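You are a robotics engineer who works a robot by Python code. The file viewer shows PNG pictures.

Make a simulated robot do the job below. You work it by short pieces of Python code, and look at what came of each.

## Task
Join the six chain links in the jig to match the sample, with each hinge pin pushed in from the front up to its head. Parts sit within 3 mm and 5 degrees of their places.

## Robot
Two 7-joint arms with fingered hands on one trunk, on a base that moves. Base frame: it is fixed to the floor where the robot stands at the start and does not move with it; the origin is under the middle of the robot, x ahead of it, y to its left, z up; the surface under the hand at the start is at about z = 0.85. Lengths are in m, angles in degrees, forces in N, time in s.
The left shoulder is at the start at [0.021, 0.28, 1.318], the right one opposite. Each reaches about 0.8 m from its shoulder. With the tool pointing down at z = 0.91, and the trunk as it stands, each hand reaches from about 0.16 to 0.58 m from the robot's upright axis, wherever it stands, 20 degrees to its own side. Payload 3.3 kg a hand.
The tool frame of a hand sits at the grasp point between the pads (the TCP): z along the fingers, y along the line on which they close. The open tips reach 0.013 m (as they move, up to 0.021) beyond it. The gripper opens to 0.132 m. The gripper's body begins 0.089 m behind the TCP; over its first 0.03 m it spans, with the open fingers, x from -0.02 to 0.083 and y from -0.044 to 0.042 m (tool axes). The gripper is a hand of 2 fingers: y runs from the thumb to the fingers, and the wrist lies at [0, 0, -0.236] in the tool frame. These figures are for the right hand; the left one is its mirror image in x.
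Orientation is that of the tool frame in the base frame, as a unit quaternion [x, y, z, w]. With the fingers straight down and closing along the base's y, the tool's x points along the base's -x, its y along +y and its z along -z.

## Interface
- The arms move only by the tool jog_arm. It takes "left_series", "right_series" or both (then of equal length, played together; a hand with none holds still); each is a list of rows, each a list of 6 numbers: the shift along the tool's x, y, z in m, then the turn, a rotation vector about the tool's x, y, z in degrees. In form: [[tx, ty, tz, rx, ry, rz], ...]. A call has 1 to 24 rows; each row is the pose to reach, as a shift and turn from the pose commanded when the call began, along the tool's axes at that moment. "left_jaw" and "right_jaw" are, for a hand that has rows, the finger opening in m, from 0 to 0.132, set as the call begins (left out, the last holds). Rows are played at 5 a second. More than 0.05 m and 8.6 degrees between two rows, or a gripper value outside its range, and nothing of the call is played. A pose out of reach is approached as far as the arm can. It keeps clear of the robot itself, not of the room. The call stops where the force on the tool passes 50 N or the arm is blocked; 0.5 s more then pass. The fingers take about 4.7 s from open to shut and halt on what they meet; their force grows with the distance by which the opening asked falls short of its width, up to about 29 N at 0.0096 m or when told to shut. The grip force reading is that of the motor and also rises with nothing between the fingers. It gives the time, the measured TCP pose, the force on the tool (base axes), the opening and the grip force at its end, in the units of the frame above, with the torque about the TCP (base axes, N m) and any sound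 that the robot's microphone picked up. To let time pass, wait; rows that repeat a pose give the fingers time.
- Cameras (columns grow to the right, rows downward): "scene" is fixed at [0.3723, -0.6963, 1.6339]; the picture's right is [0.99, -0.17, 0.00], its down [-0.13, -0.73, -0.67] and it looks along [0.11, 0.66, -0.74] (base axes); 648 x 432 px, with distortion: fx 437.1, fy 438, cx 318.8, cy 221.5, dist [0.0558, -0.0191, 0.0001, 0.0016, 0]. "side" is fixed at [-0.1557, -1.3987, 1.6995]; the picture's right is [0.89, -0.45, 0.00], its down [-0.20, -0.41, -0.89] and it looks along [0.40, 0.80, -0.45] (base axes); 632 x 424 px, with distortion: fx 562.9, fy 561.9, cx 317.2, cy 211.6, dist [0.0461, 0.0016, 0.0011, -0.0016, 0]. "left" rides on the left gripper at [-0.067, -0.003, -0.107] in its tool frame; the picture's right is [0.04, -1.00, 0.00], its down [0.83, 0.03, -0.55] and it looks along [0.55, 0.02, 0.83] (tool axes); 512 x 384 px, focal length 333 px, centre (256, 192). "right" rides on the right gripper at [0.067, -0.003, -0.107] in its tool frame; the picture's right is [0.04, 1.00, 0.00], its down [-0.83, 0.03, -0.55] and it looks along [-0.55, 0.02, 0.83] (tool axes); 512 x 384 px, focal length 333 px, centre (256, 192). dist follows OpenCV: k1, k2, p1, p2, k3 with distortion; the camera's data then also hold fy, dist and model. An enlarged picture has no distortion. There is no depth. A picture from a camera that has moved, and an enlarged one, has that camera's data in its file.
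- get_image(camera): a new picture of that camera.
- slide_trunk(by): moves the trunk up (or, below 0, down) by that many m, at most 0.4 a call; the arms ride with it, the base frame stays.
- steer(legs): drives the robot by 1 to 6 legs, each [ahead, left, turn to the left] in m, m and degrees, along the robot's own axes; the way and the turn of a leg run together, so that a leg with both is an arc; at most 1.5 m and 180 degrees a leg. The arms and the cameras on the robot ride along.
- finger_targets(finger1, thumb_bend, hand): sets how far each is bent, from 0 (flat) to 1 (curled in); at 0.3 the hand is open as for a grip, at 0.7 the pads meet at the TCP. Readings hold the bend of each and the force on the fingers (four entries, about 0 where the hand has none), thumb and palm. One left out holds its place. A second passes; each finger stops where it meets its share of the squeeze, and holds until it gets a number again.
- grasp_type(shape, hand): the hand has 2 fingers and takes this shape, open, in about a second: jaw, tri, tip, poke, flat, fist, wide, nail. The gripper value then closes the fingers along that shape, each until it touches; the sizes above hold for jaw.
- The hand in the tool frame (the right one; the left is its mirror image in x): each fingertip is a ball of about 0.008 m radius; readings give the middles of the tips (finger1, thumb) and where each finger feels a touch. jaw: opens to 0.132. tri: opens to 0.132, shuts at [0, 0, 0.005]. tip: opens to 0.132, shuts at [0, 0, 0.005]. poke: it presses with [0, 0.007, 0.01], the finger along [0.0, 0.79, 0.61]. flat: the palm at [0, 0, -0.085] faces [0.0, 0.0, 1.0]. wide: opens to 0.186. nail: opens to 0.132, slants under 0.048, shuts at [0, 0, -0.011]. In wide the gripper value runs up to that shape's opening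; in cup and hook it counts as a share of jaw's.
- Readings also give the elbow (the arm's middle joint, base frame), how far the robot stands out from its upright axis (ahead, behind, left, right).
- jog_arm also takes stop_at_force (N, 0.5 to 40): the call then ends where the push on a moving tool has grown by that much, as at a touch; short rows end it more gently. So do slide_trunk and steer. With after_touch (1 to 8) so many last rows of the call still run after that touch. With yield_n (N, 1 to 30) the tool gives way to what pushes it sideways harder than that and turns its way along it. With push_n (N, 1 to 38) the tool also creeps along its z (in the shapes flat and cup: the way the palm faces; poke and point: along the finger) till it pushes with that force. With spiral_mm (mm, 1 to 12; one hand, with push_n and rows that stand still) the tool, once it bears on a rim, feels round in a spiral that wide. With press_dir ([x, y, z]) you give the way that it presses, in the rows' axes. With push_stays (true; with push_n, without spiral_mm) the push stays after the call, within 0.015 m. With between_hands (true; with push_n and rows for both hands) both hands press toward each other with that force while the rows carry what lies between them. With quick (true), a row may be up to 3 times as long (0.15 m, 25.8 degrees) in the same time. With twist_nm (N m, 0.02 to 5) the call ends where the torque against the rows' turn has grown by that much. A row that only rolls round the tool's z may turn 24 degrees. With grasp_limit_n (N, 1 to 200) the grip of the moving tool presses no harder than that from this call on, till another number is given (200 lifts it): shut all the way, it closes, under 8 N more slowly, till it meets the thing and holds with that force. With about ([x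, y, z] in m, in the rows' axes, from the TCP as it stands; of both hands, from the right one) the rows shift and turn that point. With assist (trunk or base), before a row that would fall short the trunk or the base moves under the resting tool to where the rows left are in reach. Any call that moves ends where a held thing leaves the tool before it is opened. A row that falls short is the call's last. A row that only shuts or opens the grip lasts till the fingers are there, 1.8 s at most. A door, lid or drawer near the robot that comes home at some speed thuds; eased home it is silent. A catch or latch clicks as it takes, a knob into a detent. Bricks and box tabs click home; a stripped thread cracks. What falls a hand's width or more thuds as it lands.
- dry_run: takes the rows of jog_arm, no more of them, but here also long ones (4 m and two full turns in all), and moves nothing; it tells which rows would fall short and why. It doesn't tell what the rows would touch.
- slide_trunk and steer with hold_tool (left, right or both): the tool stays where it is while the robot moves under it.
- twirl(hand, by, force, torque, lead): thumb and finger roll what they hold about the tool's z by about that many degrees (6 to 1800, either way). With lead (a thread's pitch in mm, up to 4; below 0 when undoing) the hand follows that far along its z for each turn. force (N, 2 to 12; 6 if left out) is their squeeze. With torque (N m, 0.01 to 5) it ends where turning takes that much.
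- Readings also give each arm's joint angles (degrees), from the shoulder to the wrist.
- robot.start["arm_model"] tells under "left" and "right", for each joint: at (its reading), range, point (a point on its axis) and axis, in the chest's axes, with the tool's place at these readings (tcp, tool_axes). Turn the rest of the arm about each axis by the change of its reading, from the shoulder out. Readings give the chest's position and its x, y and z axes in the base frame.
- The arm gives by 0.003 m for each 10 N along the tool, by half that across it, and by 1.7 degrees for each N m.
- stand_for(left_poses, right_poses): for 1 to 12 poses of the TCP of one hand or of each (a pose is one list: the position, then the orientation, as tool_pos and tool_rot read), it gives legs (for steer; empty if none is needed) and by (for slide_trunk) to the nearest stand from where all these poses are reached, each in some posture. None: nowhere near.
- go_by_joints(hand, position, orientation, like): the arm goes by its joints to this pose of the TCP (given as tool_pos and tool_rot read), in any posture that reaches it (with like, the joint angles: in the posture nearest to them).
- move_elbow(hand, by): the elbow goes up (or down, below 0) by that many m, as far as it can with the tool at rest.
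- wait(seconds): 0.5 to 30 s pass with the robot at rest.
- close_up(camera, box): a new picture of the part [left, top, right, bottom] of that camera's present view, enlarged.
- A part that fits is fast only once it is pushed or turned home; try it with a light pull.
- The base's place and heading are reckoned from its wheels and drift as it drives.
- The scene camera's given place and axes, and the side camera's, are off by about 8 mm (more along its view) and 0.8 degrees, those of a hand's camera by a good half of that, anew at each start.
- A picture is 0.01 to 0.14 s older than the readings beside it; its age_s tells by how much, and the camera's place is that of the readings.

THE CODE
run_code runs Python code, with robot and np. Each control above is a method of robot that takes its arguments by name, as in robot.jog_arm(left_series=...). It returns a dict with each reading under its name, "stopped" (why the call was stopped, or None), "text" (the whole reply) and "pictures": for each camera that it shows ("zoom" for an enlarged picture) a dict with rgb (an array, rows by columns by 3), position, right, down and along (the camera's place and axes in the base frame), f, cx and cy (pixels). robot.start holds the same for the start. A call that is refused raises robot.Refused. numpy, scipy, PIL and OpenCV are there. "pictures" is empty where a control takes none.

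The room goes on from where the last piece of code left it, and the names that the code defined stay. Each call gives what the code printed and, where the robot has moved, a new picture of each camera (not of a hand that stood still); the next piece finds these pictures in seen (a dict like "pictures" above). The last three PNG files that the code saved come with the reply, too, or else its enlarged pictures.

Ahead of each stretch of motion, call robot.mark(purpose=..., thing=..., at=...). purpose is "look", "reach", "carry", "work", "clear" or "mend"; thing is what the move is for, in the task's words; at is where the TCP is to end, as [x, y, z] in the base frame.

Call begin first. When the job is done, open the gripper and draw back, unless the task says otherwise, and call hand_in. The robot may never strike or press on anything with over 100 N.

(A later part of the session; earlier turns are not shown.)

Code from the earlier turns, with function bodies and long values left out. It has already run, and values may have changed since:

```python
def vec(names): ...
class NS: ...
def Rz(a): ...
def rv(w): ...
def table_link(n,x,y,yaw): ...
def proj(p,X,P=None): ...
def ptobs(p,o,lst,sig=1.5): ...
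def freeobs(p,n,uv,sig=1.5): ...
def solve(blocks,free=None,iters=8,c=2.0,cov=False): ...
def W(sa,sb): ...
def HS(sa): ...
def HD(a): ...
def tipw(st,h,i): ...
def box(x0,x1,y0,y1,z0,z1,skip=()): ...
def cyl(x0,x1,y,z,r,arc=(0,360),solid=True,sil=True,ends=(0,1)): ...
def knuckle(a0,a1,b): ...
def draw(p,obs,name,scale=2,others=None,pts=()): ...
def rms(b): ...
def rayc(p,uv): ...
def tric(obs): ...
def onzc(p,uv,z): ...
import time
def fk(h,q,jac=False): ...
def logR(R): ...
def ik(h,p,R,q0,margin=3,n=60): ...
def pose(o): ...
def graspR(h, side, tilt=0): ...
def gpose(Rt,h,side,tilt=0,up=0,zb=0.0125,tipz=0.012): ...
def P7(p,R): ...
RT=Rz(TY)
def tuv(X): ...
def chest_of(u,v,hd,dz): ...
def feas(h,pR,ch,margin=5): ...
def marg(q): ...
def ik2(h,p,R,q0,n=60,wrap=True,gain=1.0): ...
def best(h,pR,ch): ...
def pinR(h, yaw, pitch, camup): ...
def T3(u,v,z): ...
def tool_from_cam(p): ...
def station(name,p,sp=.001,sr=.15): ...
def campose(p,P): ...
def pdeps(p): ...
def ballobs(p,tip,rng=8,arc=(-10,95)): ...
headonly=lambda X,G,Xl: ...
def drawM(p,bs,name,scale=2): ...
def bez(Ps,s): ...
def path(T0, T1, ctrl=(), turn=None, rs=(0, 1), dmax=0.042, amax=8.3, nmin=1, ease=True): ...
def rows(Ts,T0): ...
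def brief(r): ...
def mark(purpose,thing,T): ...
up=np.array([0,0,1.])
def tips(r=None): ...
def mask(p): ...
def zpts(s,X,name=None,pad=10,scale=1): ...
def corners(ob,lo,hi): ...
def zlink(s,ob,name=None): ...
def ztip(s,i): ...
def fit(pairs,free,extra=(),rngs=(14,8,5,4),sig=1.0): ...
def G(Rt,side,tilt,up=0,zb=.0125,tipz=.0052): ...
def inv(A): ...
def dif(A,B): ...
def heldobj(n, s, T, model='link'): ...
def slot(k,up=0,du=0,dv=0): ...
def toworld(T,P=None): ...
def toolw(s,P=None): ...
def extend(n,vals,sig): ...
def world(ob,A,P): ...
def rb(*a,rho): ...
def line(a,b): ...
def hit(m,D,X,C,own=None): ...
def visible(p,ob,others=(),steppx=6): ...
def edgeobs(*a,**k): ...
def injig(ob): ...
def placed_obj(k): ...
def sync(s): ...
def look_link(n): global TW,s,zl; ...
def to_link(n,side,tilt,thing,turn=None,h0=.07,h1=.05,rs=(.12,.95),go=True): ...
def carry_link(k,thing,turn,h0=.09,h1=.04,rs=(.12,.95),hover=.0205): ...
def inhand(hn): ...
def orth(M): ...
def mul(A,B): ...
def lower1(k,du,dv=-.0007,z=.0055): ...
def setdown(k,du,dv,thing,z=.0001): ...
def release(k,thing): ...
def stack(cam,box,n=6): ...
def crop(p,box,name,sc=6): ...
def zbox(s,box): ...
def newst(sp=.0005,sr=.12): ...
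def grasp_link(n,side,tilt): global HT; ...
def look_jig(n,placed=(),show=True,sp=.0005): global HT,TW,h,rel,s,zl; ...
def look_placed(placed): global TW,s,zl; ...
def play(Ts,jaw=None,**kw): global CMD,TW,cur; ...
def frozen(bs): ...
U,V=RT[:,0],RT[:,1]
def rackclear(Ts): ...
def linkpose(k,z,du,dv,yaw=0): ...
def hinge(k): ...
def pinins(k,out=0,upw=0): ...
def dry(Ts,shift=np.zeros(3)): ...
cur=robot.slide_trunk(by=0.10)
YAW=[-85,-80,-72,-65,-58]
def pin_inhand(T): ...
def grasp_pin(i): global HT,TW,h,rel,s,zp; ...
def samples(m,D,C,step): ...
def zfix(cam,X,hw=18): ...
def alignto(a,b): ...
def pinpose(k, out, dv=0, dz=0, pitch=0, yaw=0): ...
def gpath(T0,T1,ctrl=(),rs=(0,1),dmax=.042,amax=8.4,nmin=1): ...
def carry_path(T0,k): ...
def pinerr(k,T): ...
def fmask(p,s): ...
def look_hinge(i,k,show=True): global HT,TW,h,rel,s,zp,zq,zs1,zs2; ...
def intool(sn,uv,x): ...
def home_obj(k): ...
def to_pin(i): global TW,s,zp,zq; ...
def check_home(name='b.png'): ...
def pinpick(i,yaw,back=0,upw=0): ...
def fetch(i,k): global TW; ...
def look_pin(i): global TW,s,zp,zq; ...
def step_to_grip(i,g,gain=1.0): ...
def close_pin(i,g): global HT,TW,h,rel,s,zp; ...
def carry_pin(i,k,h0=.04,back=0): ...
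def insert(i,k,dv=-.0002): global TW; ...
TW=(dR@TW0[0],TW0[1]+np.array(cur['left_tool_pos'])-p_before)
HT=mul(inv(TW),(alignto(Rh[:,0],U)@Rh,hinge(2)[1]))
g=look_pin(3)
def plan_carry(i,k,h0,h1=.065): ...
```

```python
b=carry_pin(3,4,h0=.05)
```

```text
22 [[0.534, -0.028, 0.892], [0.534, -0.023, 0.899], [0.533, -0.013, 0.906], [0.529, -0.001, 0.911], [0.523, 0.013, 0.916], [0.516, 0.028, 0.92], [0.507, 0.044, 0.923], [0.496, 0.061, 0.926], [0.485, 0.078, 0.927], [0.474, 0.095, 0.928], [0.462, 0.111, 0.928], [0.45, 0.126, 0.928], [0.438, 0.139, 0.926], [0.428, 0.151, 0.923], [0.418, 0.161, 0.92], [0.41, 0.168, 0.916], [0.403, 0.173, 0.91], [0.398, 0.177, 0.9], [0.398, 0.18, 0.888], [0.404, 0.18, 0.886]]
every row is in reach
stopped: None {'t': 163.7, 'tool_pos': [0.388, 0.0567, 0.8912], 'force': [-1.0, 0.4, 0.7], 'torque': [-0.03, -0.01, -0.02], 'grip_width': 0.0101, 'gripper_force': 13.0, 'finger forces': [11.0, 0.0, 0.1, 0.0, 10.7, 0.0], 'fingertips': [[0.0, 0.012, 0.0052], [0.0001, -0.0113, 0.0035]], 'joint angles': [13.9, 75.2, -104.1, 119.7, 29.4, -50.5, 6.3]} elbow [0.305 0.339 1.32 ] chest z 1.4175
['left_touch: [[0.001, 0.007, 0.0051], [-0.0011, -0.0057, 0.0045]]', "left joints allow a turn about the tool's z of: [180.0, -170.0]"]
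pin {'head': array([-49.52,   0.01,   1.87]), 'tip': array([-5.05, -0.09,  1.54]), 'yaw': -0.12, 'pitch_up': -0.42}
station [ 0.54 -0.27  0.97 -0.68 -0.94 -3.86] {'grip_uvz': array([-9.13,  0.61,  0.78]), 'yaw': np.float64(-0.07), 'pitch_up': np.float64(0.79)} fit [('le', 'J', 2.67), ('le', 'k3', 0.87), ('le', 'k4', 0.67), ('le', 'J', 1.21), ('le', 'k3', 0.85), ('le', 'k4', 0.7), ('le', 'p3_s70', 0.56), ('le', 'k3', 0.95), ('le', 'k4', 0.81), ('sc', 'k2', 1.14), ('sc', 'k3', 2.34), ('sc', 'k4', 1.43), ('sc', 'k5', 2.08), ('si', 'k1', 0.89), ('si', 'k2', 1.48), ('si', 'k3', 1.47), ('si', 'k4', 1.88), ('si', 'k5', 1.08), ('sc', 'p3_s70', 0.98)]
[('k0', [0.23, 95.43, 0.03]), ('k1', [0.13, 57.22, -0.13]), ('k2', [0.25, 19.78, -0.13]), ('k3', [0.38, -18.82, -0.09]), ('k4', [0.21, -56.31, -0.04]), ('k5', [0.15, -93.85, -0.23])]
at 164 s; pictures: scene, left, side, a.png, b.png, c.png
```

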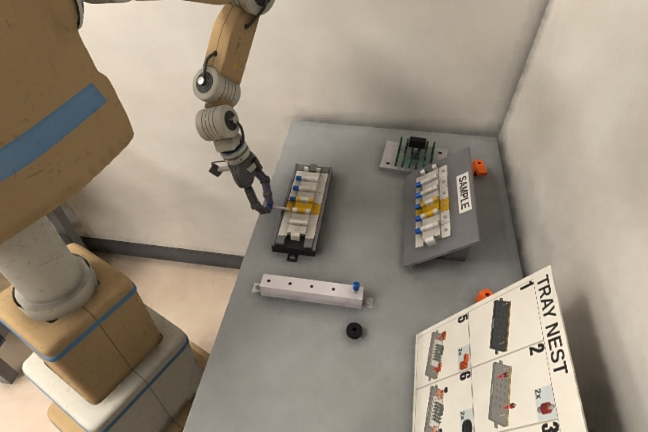

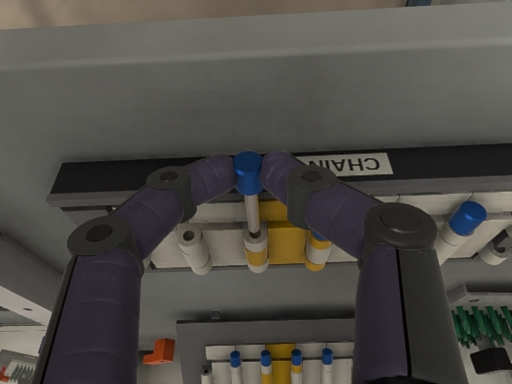

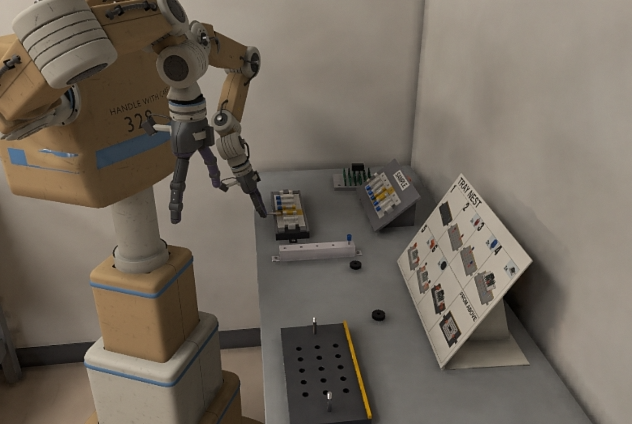

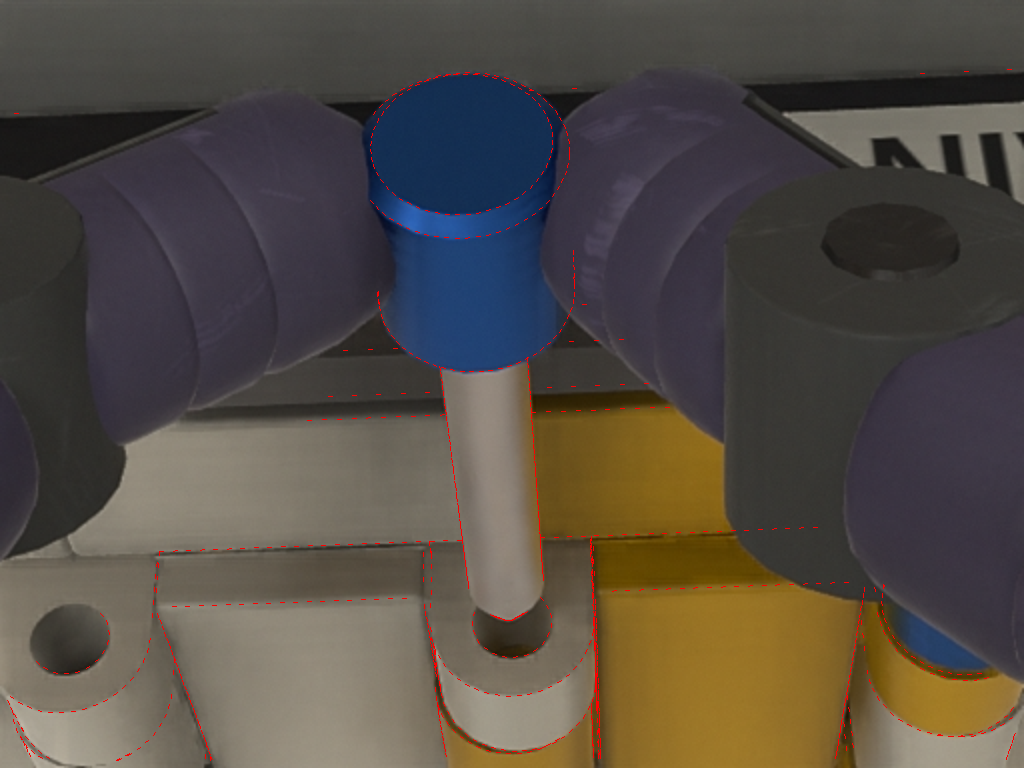

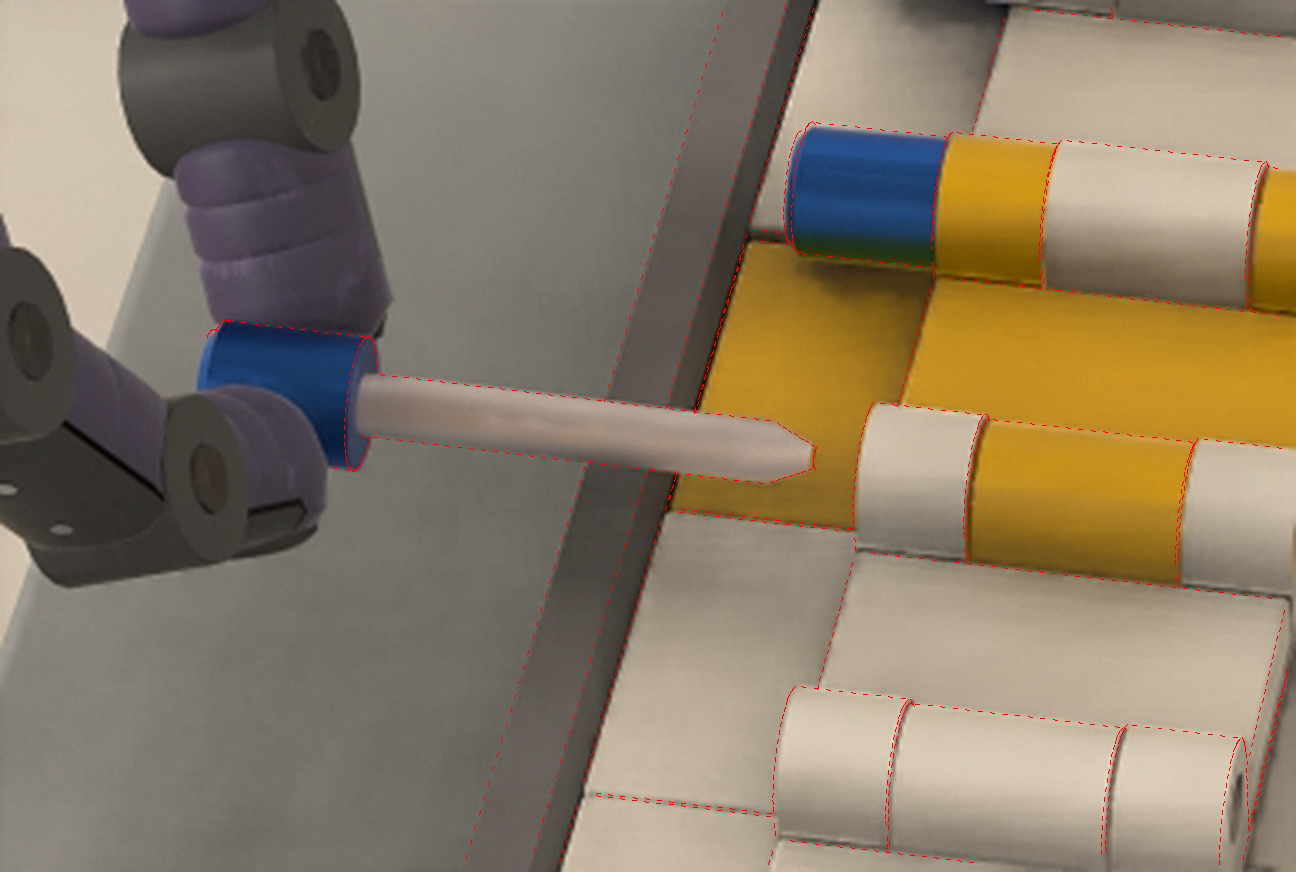

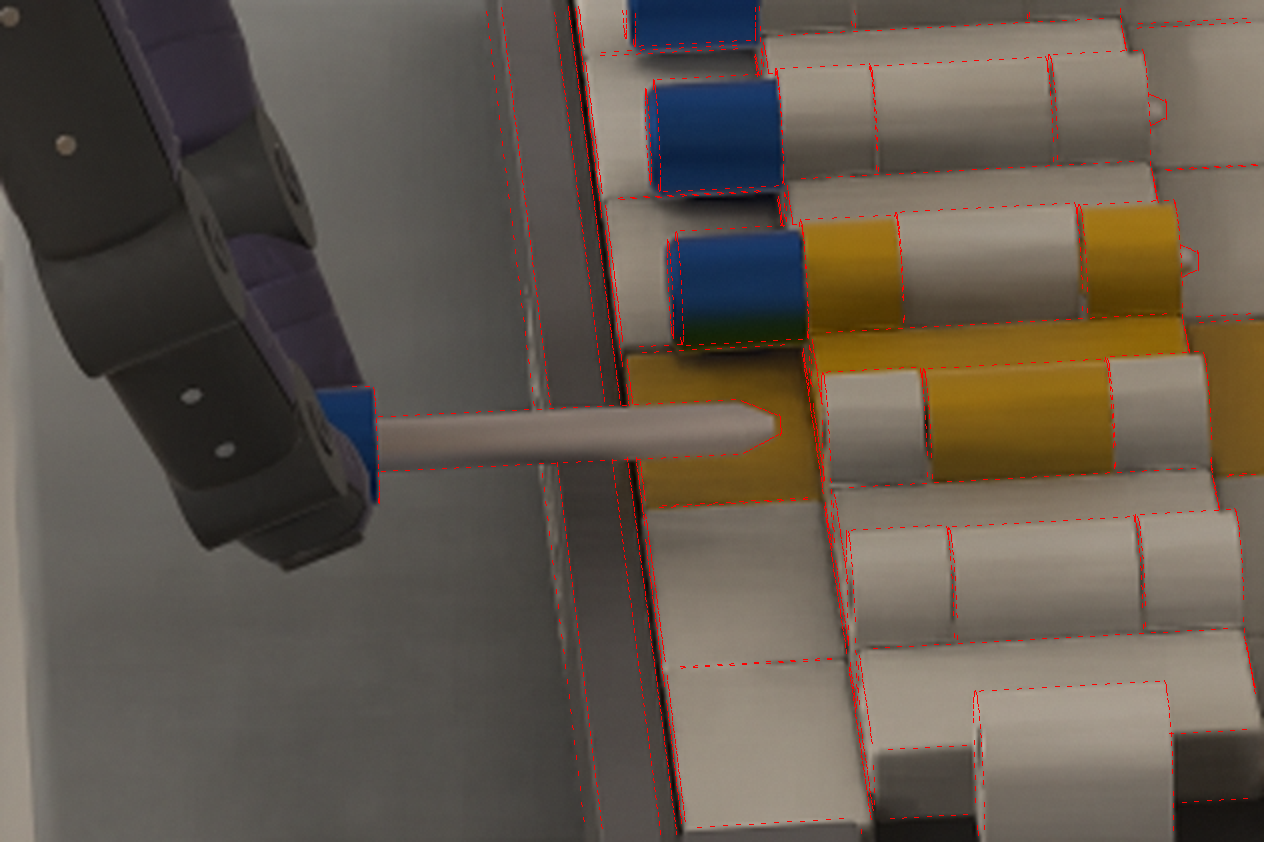

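```python
b=insert(3,4)
```

```text
stopped: None {'t': 166.5, 'tool_pos': [0.4353, 0.038, 0.8907], 'force': [-3.9, 0.8, 1.9], 'torque': [0.03, 0.05, -0.02], 'grip_width': 0.0101, 'gripper_force': 12.9, 'finger forces': [14.4, 0.0, 0.0, 0.1, 12.6, 0.1], 'fingertips': [[0.0004, 0.0119, 0.0042], [0.0001, -0.0113, 0.0035]], 'joint angles': [21.7, 77.2, -97.3, 115.9, 5.8, -47.3, 21.0]} elbow [0.318 0.338 1.331] chest z 1.4193
['left_touch: [[-0.0022, 0.0082, 0.0068], [-0.0012, -0.0075, 0.0063]]', "left joints allow a turn about the tool's z of: [200.0, -150.0]"]
force uvz [-3.9441 -0.5424  1.9   ]
pin {'head': array([-0.52, -0.08,  0.69]), 'tip': array([43.94, -0.15, -0.39]), 'yaw': -0.09, 'pitch_up': -1.39}
station [-0.45  0.5   0.68  8.2   0.87 -0.85] {'grip_uvz': array([-9.04,  0.69,  1.39]), 'yaw': np.float64(-0.16), 'pitch_up': np.float64(0.2)} fit [('le', 'k3', 1.19), ('le', 'k4', 0.66), ('le', 'J', 1.02), ('le', 'k4', 0.48), ('le', 'p3_s71', 0.88), ('le', 'k3', 1.05), ('le', 'k4', 0.76), ('sc', 'k2', 0.83), ('sc', 'k3', 1.17), ('sc', 'k4', 1.18), ('sc', 'k5', 0.88), ('si', 'k1', 0.72), ('si', 'k2', 0.95), ('si', 'k3', 1.02), ('si', 'k4', 1.01), ('si', 'k5', 0.79)]
[('k0', [0.39, 95.42, -0.02]), ('k1', [0.32, 57.4, -0.15]), ('k2', [0.23, 19.54, -0.23]), ('k3', [0.44, -18.51, -0.13]), ('k4', [0.53, -56.14, -0.01]), ('k5', [0.28, -93.66, 0.01])]
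at 167 s; pictures: scene, left, side, a.png, b.png, c.png
```

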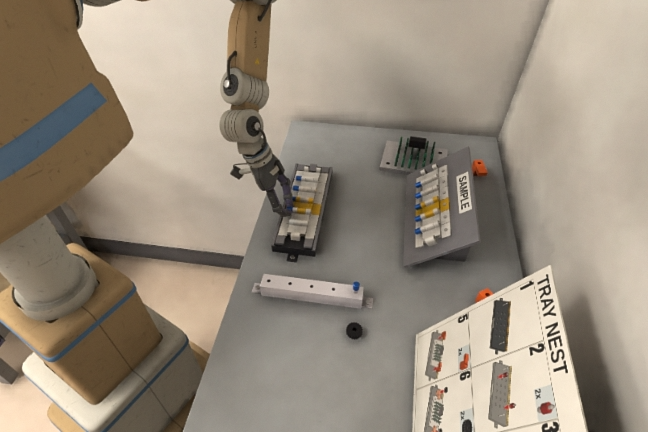

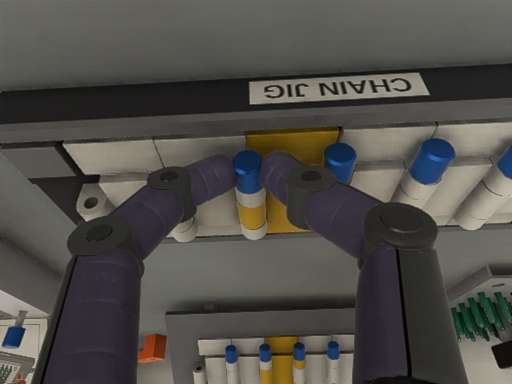

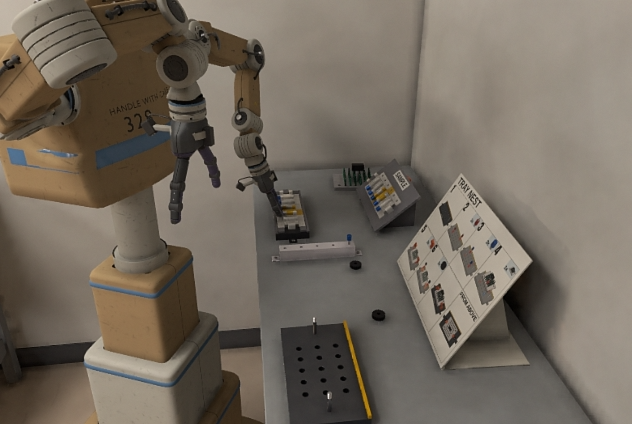

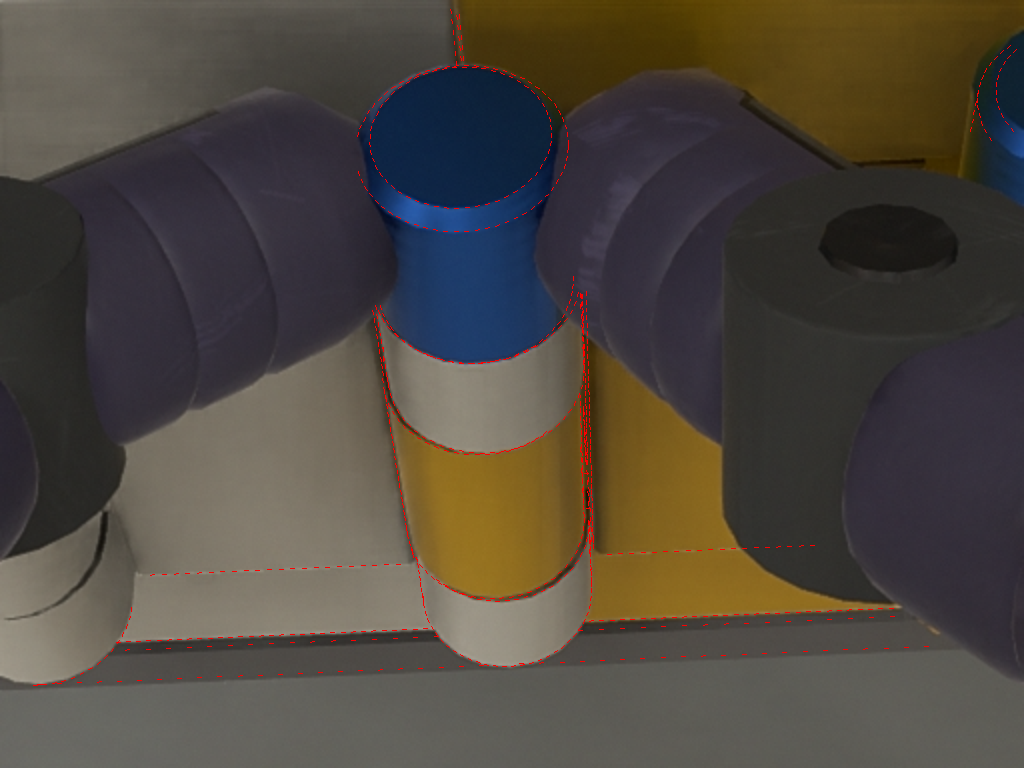

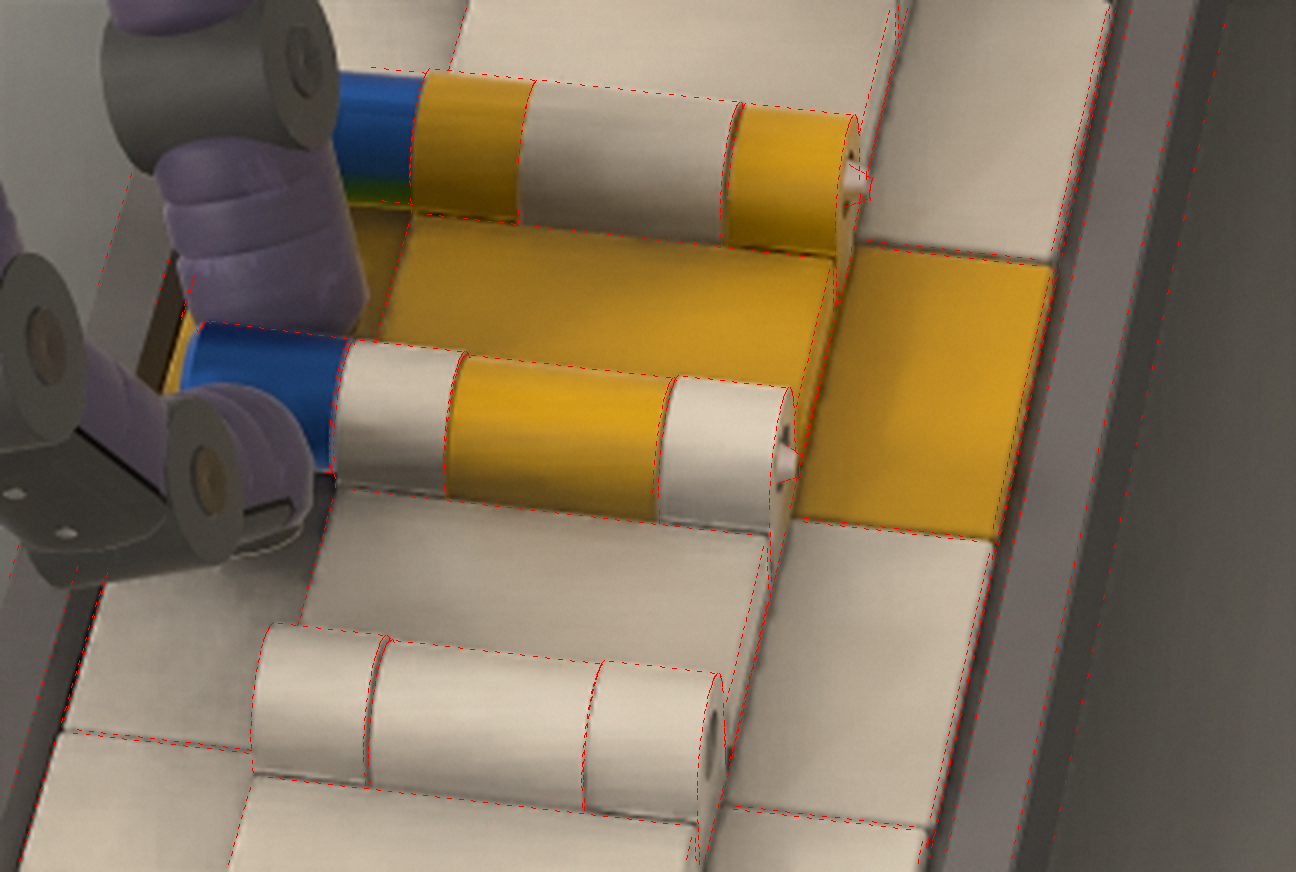

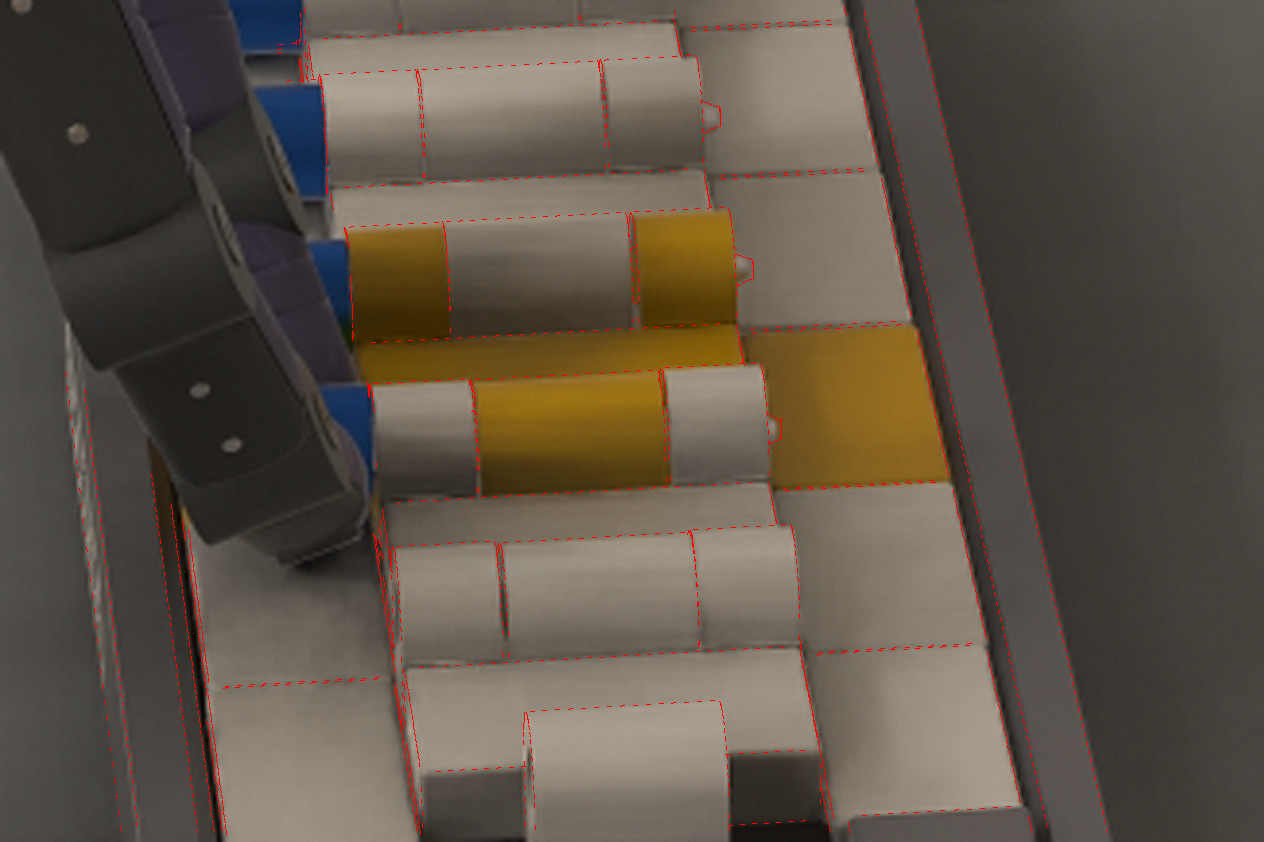

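```python
TW0=TW;p_before=np.array(cur['left_tool_pos'])
mark('work','hinge pin',pinpose(4,0))
play([(TW[0],TW[1]+U*d) for d in (.0015,.003)],stop_at_force=6)
print('force uvz',RT.T@cur['left_force'],RT.T@(np.array(cur['left_tool_pos'])-p_before)*1000)
TW=(TW[0],TW0[1]+np.array(cur['left_tool_pos'])-p_before)
b=look_hinge(3,4)
```

```text
stopped: None {'t': 167.2, 'tool_pos': [0.4364, 0.0391, 0.8912], 'force': [-7.2, 2.4, 1.3], 'torque': [0.04, 0.06, 0.0], 'grip_width': 0.0104, 'gripper_force': 13.8, 'finger forces': [12.7, 0.1, 0.0, 0.0, 13.6, 0.0], 'fingertips': [[0.0004, 0.0119, 0.0042], [0.0001, -0.0113, 0.0035]], 'joint angles': [22.1, 77.2, -97.0, 115.7, 4.5, -47.0, 21.7]} elbow [0.321 0.339 1.334] chest z 1.4186
['left_touch: [[-0.0013, 0.0074, 0.0056], [-0.0014, -0.0068, 0.0071]]', "left joints allow a turn about the tool's z of: [200.0, -150.0]"]
force uvz [-7.5883 -0.1309  1.3   ] [0.6716 1.4032 0.5   ]
pin {'head': array([-0.07, -0.03,  0.58]), 'tip': array([44.39,  0.1 , -0.57]), 'yaw': 0.17, 'pitch_up': -1.47}
station [-0.14 -1.43 -0.49  1.89  0.74 -1.23] {'grip_uvz': array([-8.49,  0.64,  1.52]), 'yaw': np.float64(0.17), 'pitch_up': np.float64(0.19)} fit [('le', 'k3', 1.22), ('le', 'k4', 0.78), ('le', 'J', 1.02), ('le', 'k4', 0.54), ('le', 'p3_s72', 0.81), ('le', 'k3', 1.03), ('le', 'k4', 1.04), ('sc', 'k2', 1.13), ('sc', 'k3', 1.11), ('sc', 'k4', 1.35), ('sc', 'k5', 1.31), ('si', 'k1', 0.71), ('si', 'k2', 0.76), ('si', 'k3', 1.5), ('si', 'k4', 1.38), ('si', 'k5', 1.36)]
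[('k0', [0.26, 95.61, -0.05]), ('k1', [0.14, 57.43, -0.2]), ('k2', [0.17, 19.45, -0.15]), ('k3', [0.4, -18.51, -0.11]), ('k4', [0.48, -56.17, -0.12]), ('k5', [0.17, -93.7, -0.13])]
at 167 s; pictures: scene, side, a.png, b.png, c.png
```

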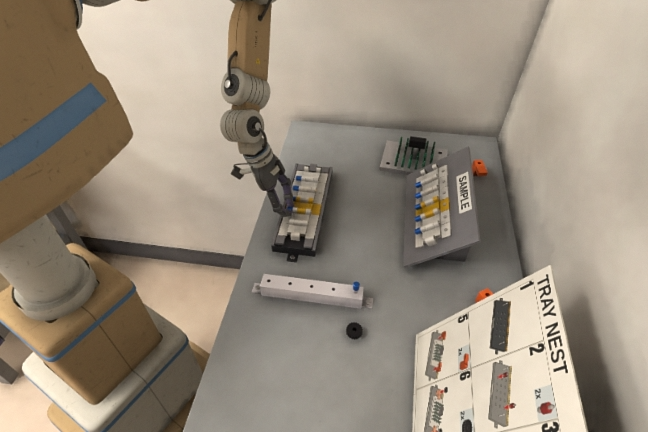

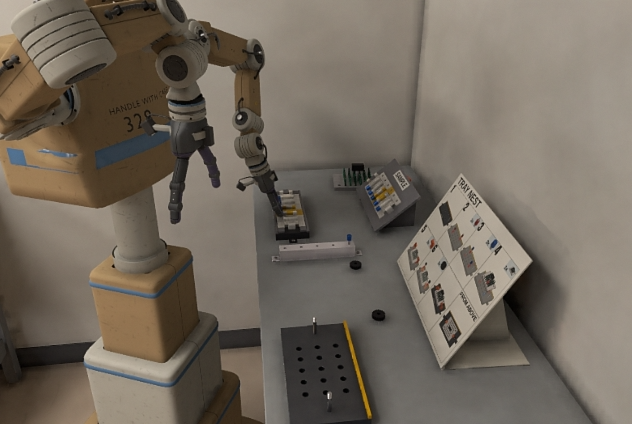

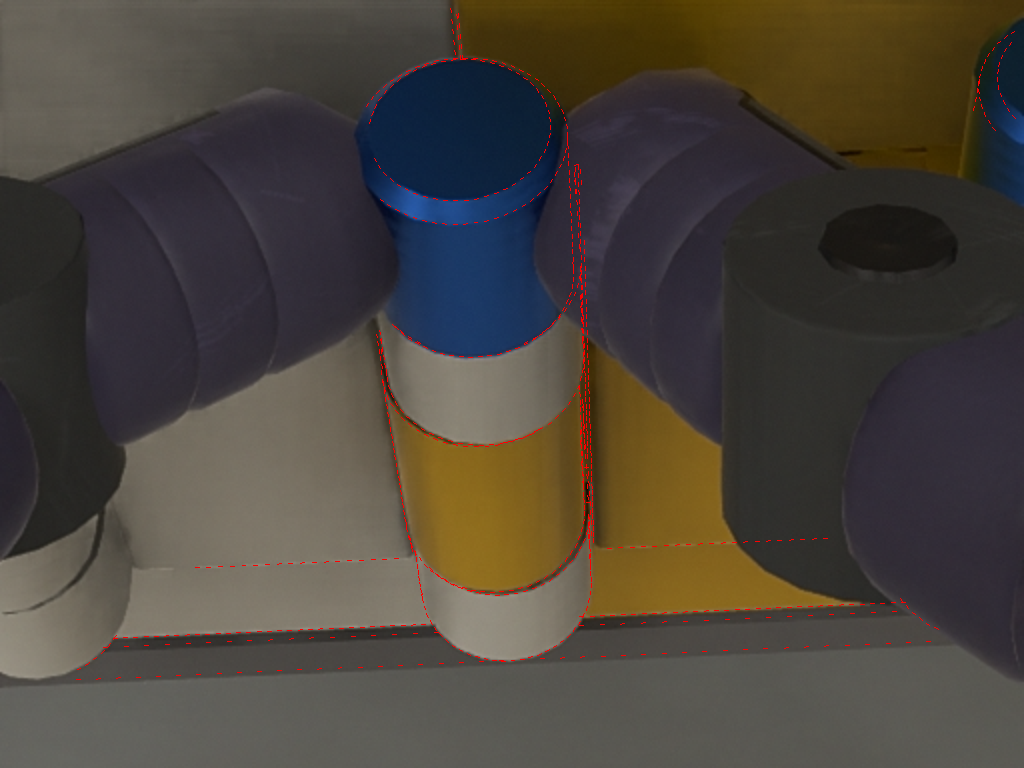

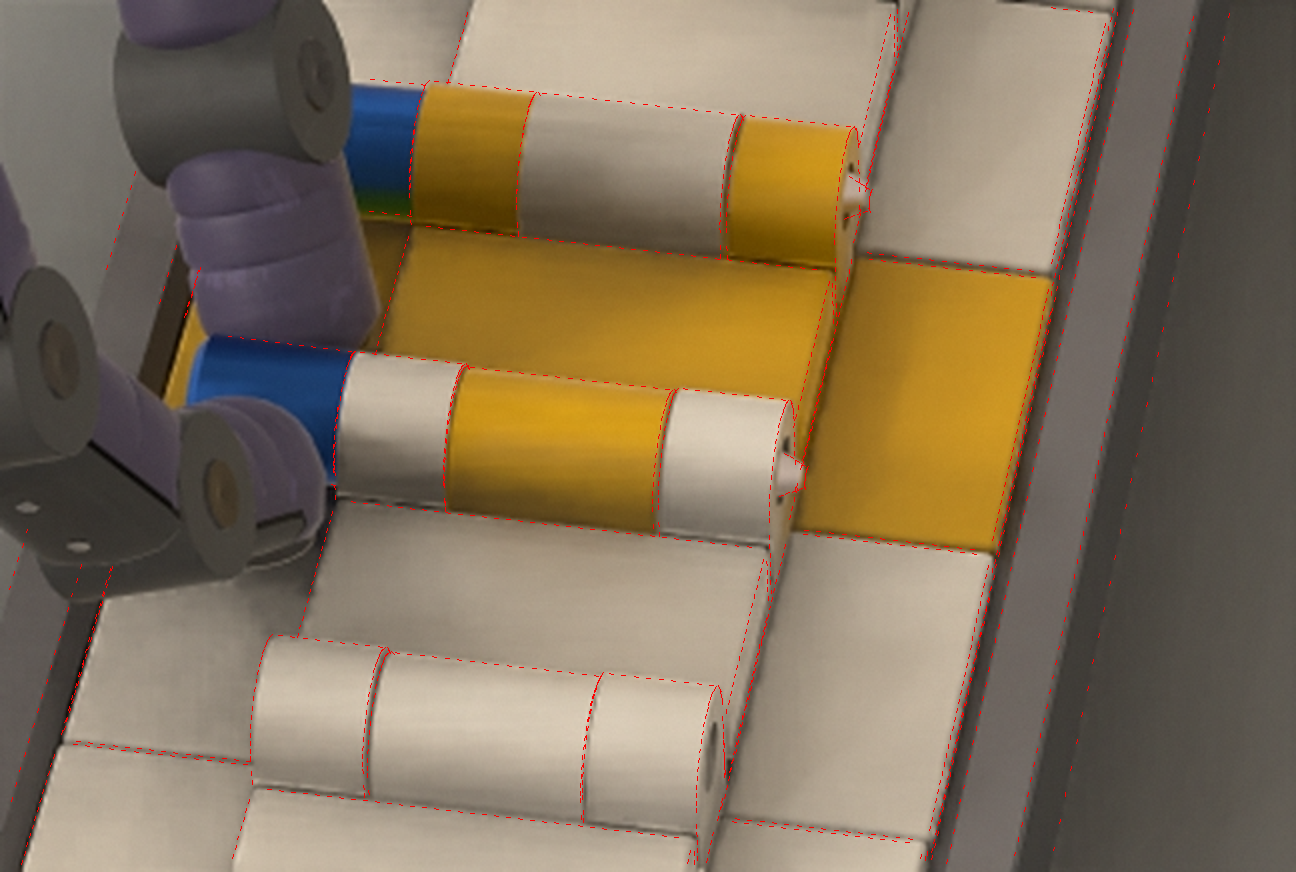

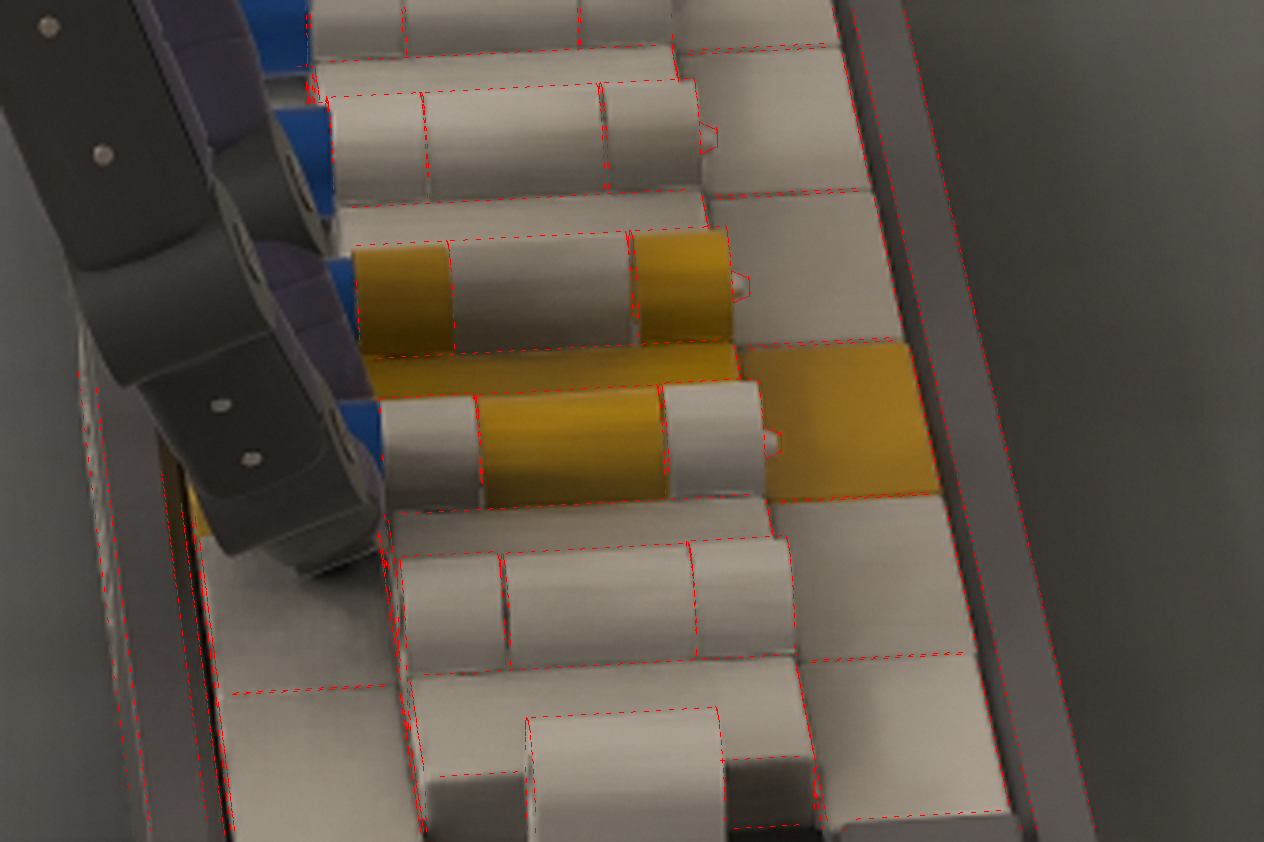

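```python
TW0=TW;p_before=np.array(cur['left_tool_pos'])
mark('clear','hinge pin',TW);play([(TW[0],TW[1]-U*.0035)],jaw=.022);home_obj(4)
print(RT.T@(np.array(cur['left_tool_pos'])-p_before)*1000)
TW=(TW0[0],TW0[1]+U*.001)
assert cur['left_grip_width']>.018 and not cur['stopped']
to_pin(4)
g=pin_inhand(mul(inv(TW),pose('p4')));print(g)
```

```text
stopped: None {'t': 167.8, 'tool_pos': [0.4368, 0.0376, 0.8905], 'force': [-2.3, 0.2, 0.2], 'torque': [-0.01, 0.03, 0.04], 'grip_width': 0.0146, 'gripper_force': 0.0, 'finger forces': [1.5, 0.1, 0.0, 0.0, 3.6, 0.0], 'fingertips': [[0.0004, 0.0139, 0.003], [-0.0004, -0.0131, 0.0048]], 'joint angles': [21.8, 77.1, -97.1, 115.9, 5.6, -47.4, 21.2]} elbow [0.32  0.335 1.332] chest z 1.4189
['left_touch: [[-0.0033, 0.0103, 0.011], [0.0036, -0.0136, 0.0113]]', "left joints allow a turn about the tool's z of: [200.0, -150.0]"]
[ 0.8761 -1.2816 -0.7   ]
Traceback (most recent call last):
  File "code97", line 5, in <module>
    assert cur['left_grip_width']>.018 and not cur['stopped']
           ^^^^^^^^^^^^^^^^^^^^^^^^^^^^^^^^^^^^^^^^^^^^^^^^^^
AssertionError
at 168 s; pictures: scene, left, side
```

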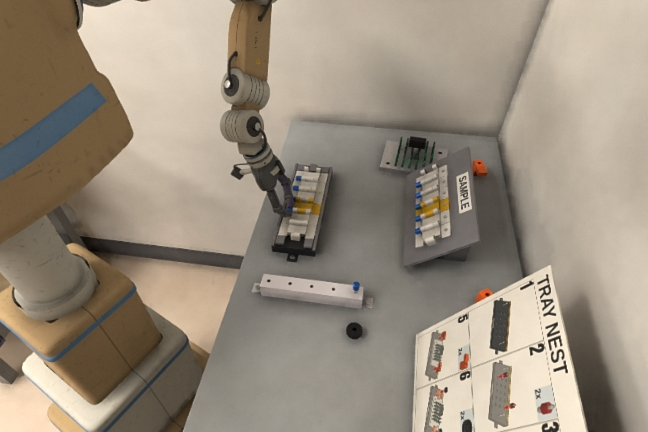

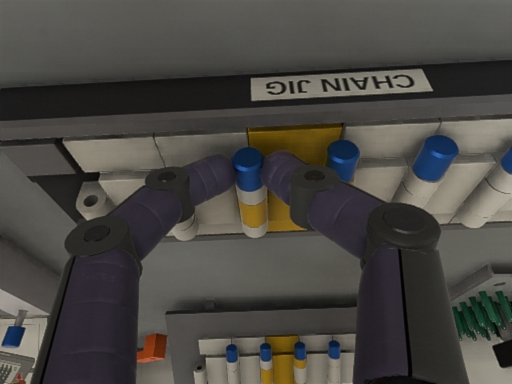

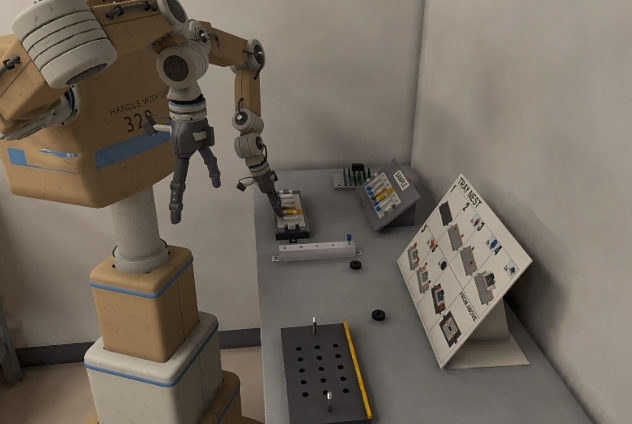

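```python
time.sleep(1.0)
r=robot.close_up(camera='left',box=[170,120,340,250]);print({k:r.get(k) for k in ('t','left_grip_width','left_force','left_fingertips')});print(r['text'][:300])
```

```text
{'t': None, 'left_grip_width': None, 'left_force': None, 'left_fingertips': None}
2.95 times; it has an f, cx and cy of its own
at 168 s; pictures: 556_zoom.png
```

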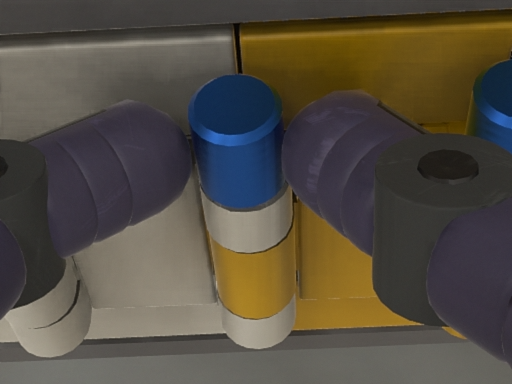

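```python
play([TW],jaw=.022)
assert cur['left_grip_width']>.018 and not cur['stopped']
to_pin(4)
g=pin_inhand(mul(inv(TW),pose('p4')));print(g)
assert abs(g['grip_uvz'][1])<4 and 10<g['grip_uvz'][2]<18
play(path(TW,pinpick(4,YAW[4],back=-.0001),dmax=.007),stop_at_force=5);g=look_pin(4)
```

```text
stopped: None {'t': 168.4, 'tool_pos': [0.4369, 0.0376, 0.8904], 'force': [-3.0, 1.0, 2.6], 'torque': [0.0, 0.03, 0.01], 'grip_width': 0.0217, 'gripper_force': 0.1, 'finger forces': [1.9, 0.0, 0.1, 0.0, 2.6, 0.0], 'fingertips': [[0.0005, 0.0186, 0.0041], [0.0006, -0.017, 0.0034]], 'joint angles': [21.7, 77.1, -97.2, 115.8, 5.8, -47.4, 21.1]} elbow [0.32  0.335 1.332] chest z 1.4189
['left_mean force: [-2.42, 0.37, 1.05]', 'left_touch: [[-0.0061, 0.0159, 0.0133], [0.0042, -0.0177, 0.0144]]', "left joints allow a turn about the tool's z of: [200.0, -150.0]"]
22 every row is in reach
stopped: None {'t': 173.4, 'tool_pos': [0.5335, -0.1984, 0.9107], 'force': [-0.5, 0.1, 0.2], 'torque': [-0.03, 0.01, 0.01], 'grip_width': 0.0227, 'gripper_force': 0.0, 'finger forces': [0.0, 0.1, 0.1, 0.0, 0.0, 0.0], 'fingertips': [[0.0002, 0.0195, 0.0053], [0.0003, -0.0184, 0.0034]], 'joint angles': [13.6, 48.3, -69.9, 61.1, 25.1, 27.7, 147.1]} elbow [0.313 0.256 1.213] chest z 1.4176
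["left joints allow a turn about the tool's z of: [360.0, -300.0]"]
station [ 0.8  -0.32  0.82 -2.14  0.77  1.67] [0.16 0.22 0.26 2.68 2.5  2.01] [('RK', 39, 0.74), ('p4', 174, 0.46), ('RK', 65, 0.23), ('p4', 57, 0.58)]
{'grip_uvz': array([-11.05,  -0.17,  13.84]), 'yaw': np.float64(-0.19), 'pitch_up': np.float64(0.22)}
stopped: None {'t': 175.0, 'tool_pos': [0.537, -0.2101, 0.9085], 'force': [-0.2, 0.2, -0.8], 'torque': [-0.01, -0.02, 0.02], 'grip_width': 0.0227, 'gripper_force': 0.1, 'finger forces': [0.0, 0.2, 0.1, 0.0, 0.0, 0.1], 'fingertips': [[0.0002, 0.0195, 0.0053], [0.0003, -0.0184, 0.0034]], 'joint angles': [14.9, 46.8, -69.8, 59.8, 23.8, 27.4, 146.6]} elbow [0.316 0.248 1.21 ] chest z 1.4176
["left joints allow a turn about the tool's z of: [360.0, -300.0]"]
station [-0.01  1.65 -0.65 -3.29  0.13  1.54] pin [-0.06  0.25 -0.04 -0.85  0.99] [('RK', 62, 0.84), ('p4', 174, 0.53), ('RK', 66, 0.4), ('p4', 58, 0.61), ('p4', 190, 0.82), ('p4', 126, 1.11)] {'grip_uvz': array([-8.62,  0.25,  2.42]), 'yaw': np.float64(-0.11), 'pitch_up': np.float64(0.26)}
at 175 s; pictures: scene, left, side, a.png
```

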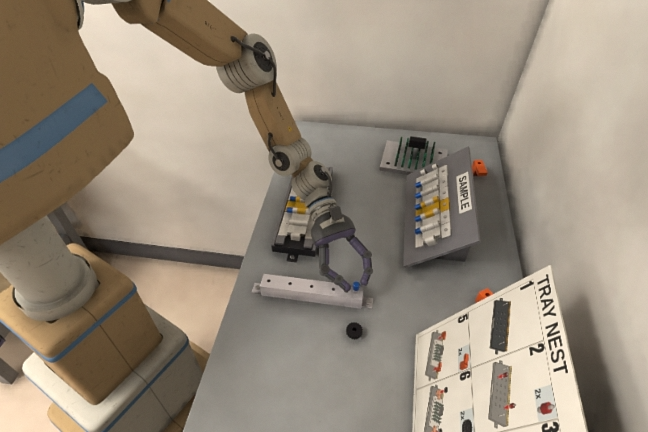

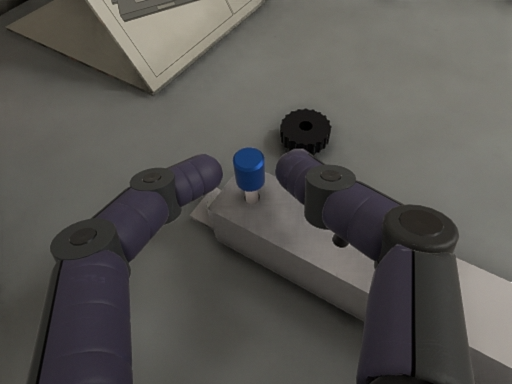

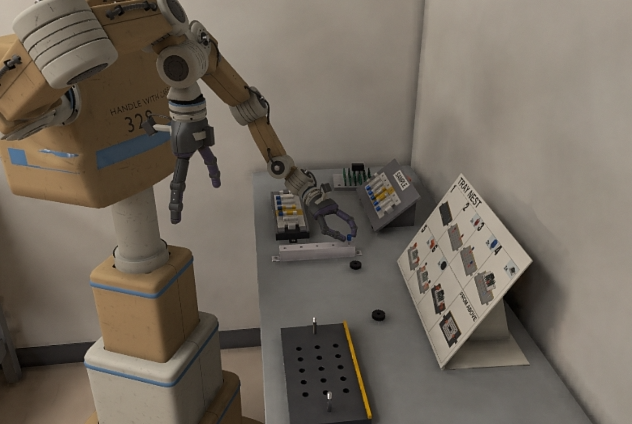

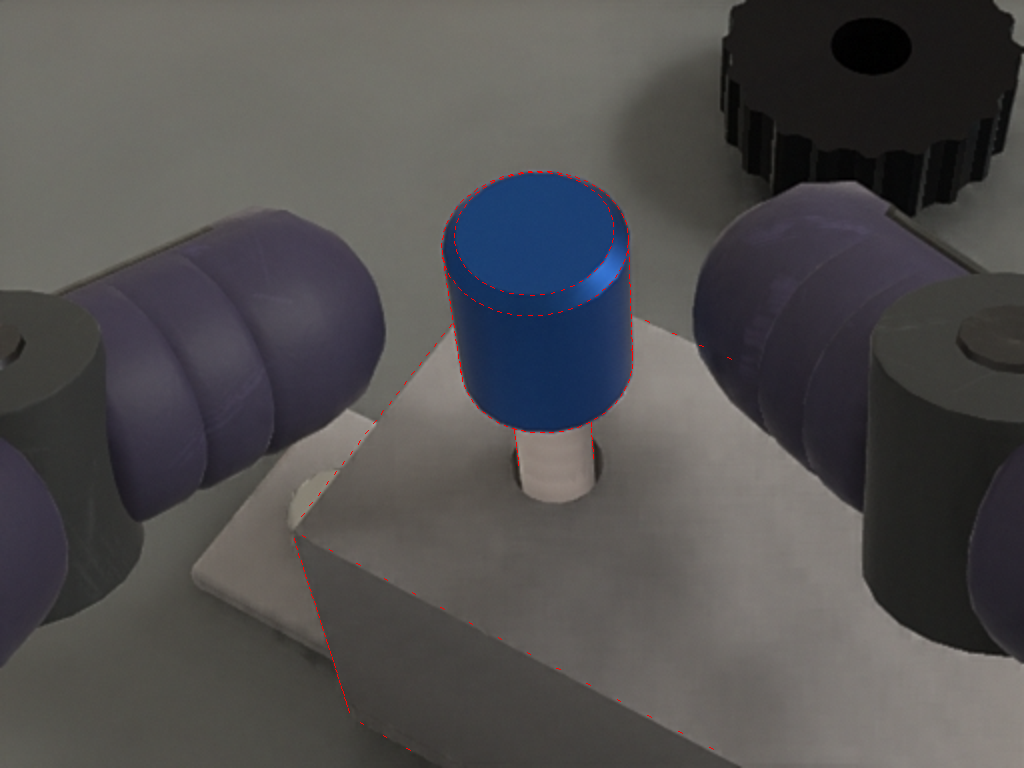

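```python
step_to_grip(4,g,gain=1.2);g=look_pin(4)
```

```text
stopped: None {'t': 175.6, 'tool_pos': [0.538, -0.2113, 0.9099], 'force': [0.2, 0.1, -0.4], 'torque': [-0.01, 0.0, 0.01], 'grip_width': 0.0227, 'gripper_force': 0.1, 'finger forces': [0.0, 0.0, 0.0, 0.1, 0.1, 0.1], 'fingertips': [[0.0002, 0.0195, 0.0053], [0.0003, -0.0184, 0.0034]], 'joint angles': [15.2, 46.6, -69.8, 59.6, 23.5, 27.3, 146.6]} elbow [0.316 0.247 1.211] chest z 1.4176
["left joints allow a turn about the tool's z of: [360.0, -300.0]"]
station [ 0.65  0.16 -0.19 -2.67  0.57  0.97] pin [ 0.06 -0.01 -0.07 -0.93  0.5 ] [('RK', 59, 0.94), ('p4', 168, 0.48), ('RK', 68, 0.47), ('p4', 60, 0.52), ('p4', 186, 0.75), ('p4', 128, 1.03)] {'grip_uvz': array([-9.09,  0.  ,  0.97]), 'yaw': np.float64(-0.13), 'pitch_up': np.float64(0.35)}
at 176 s; pictures: scene, side, a.png
```

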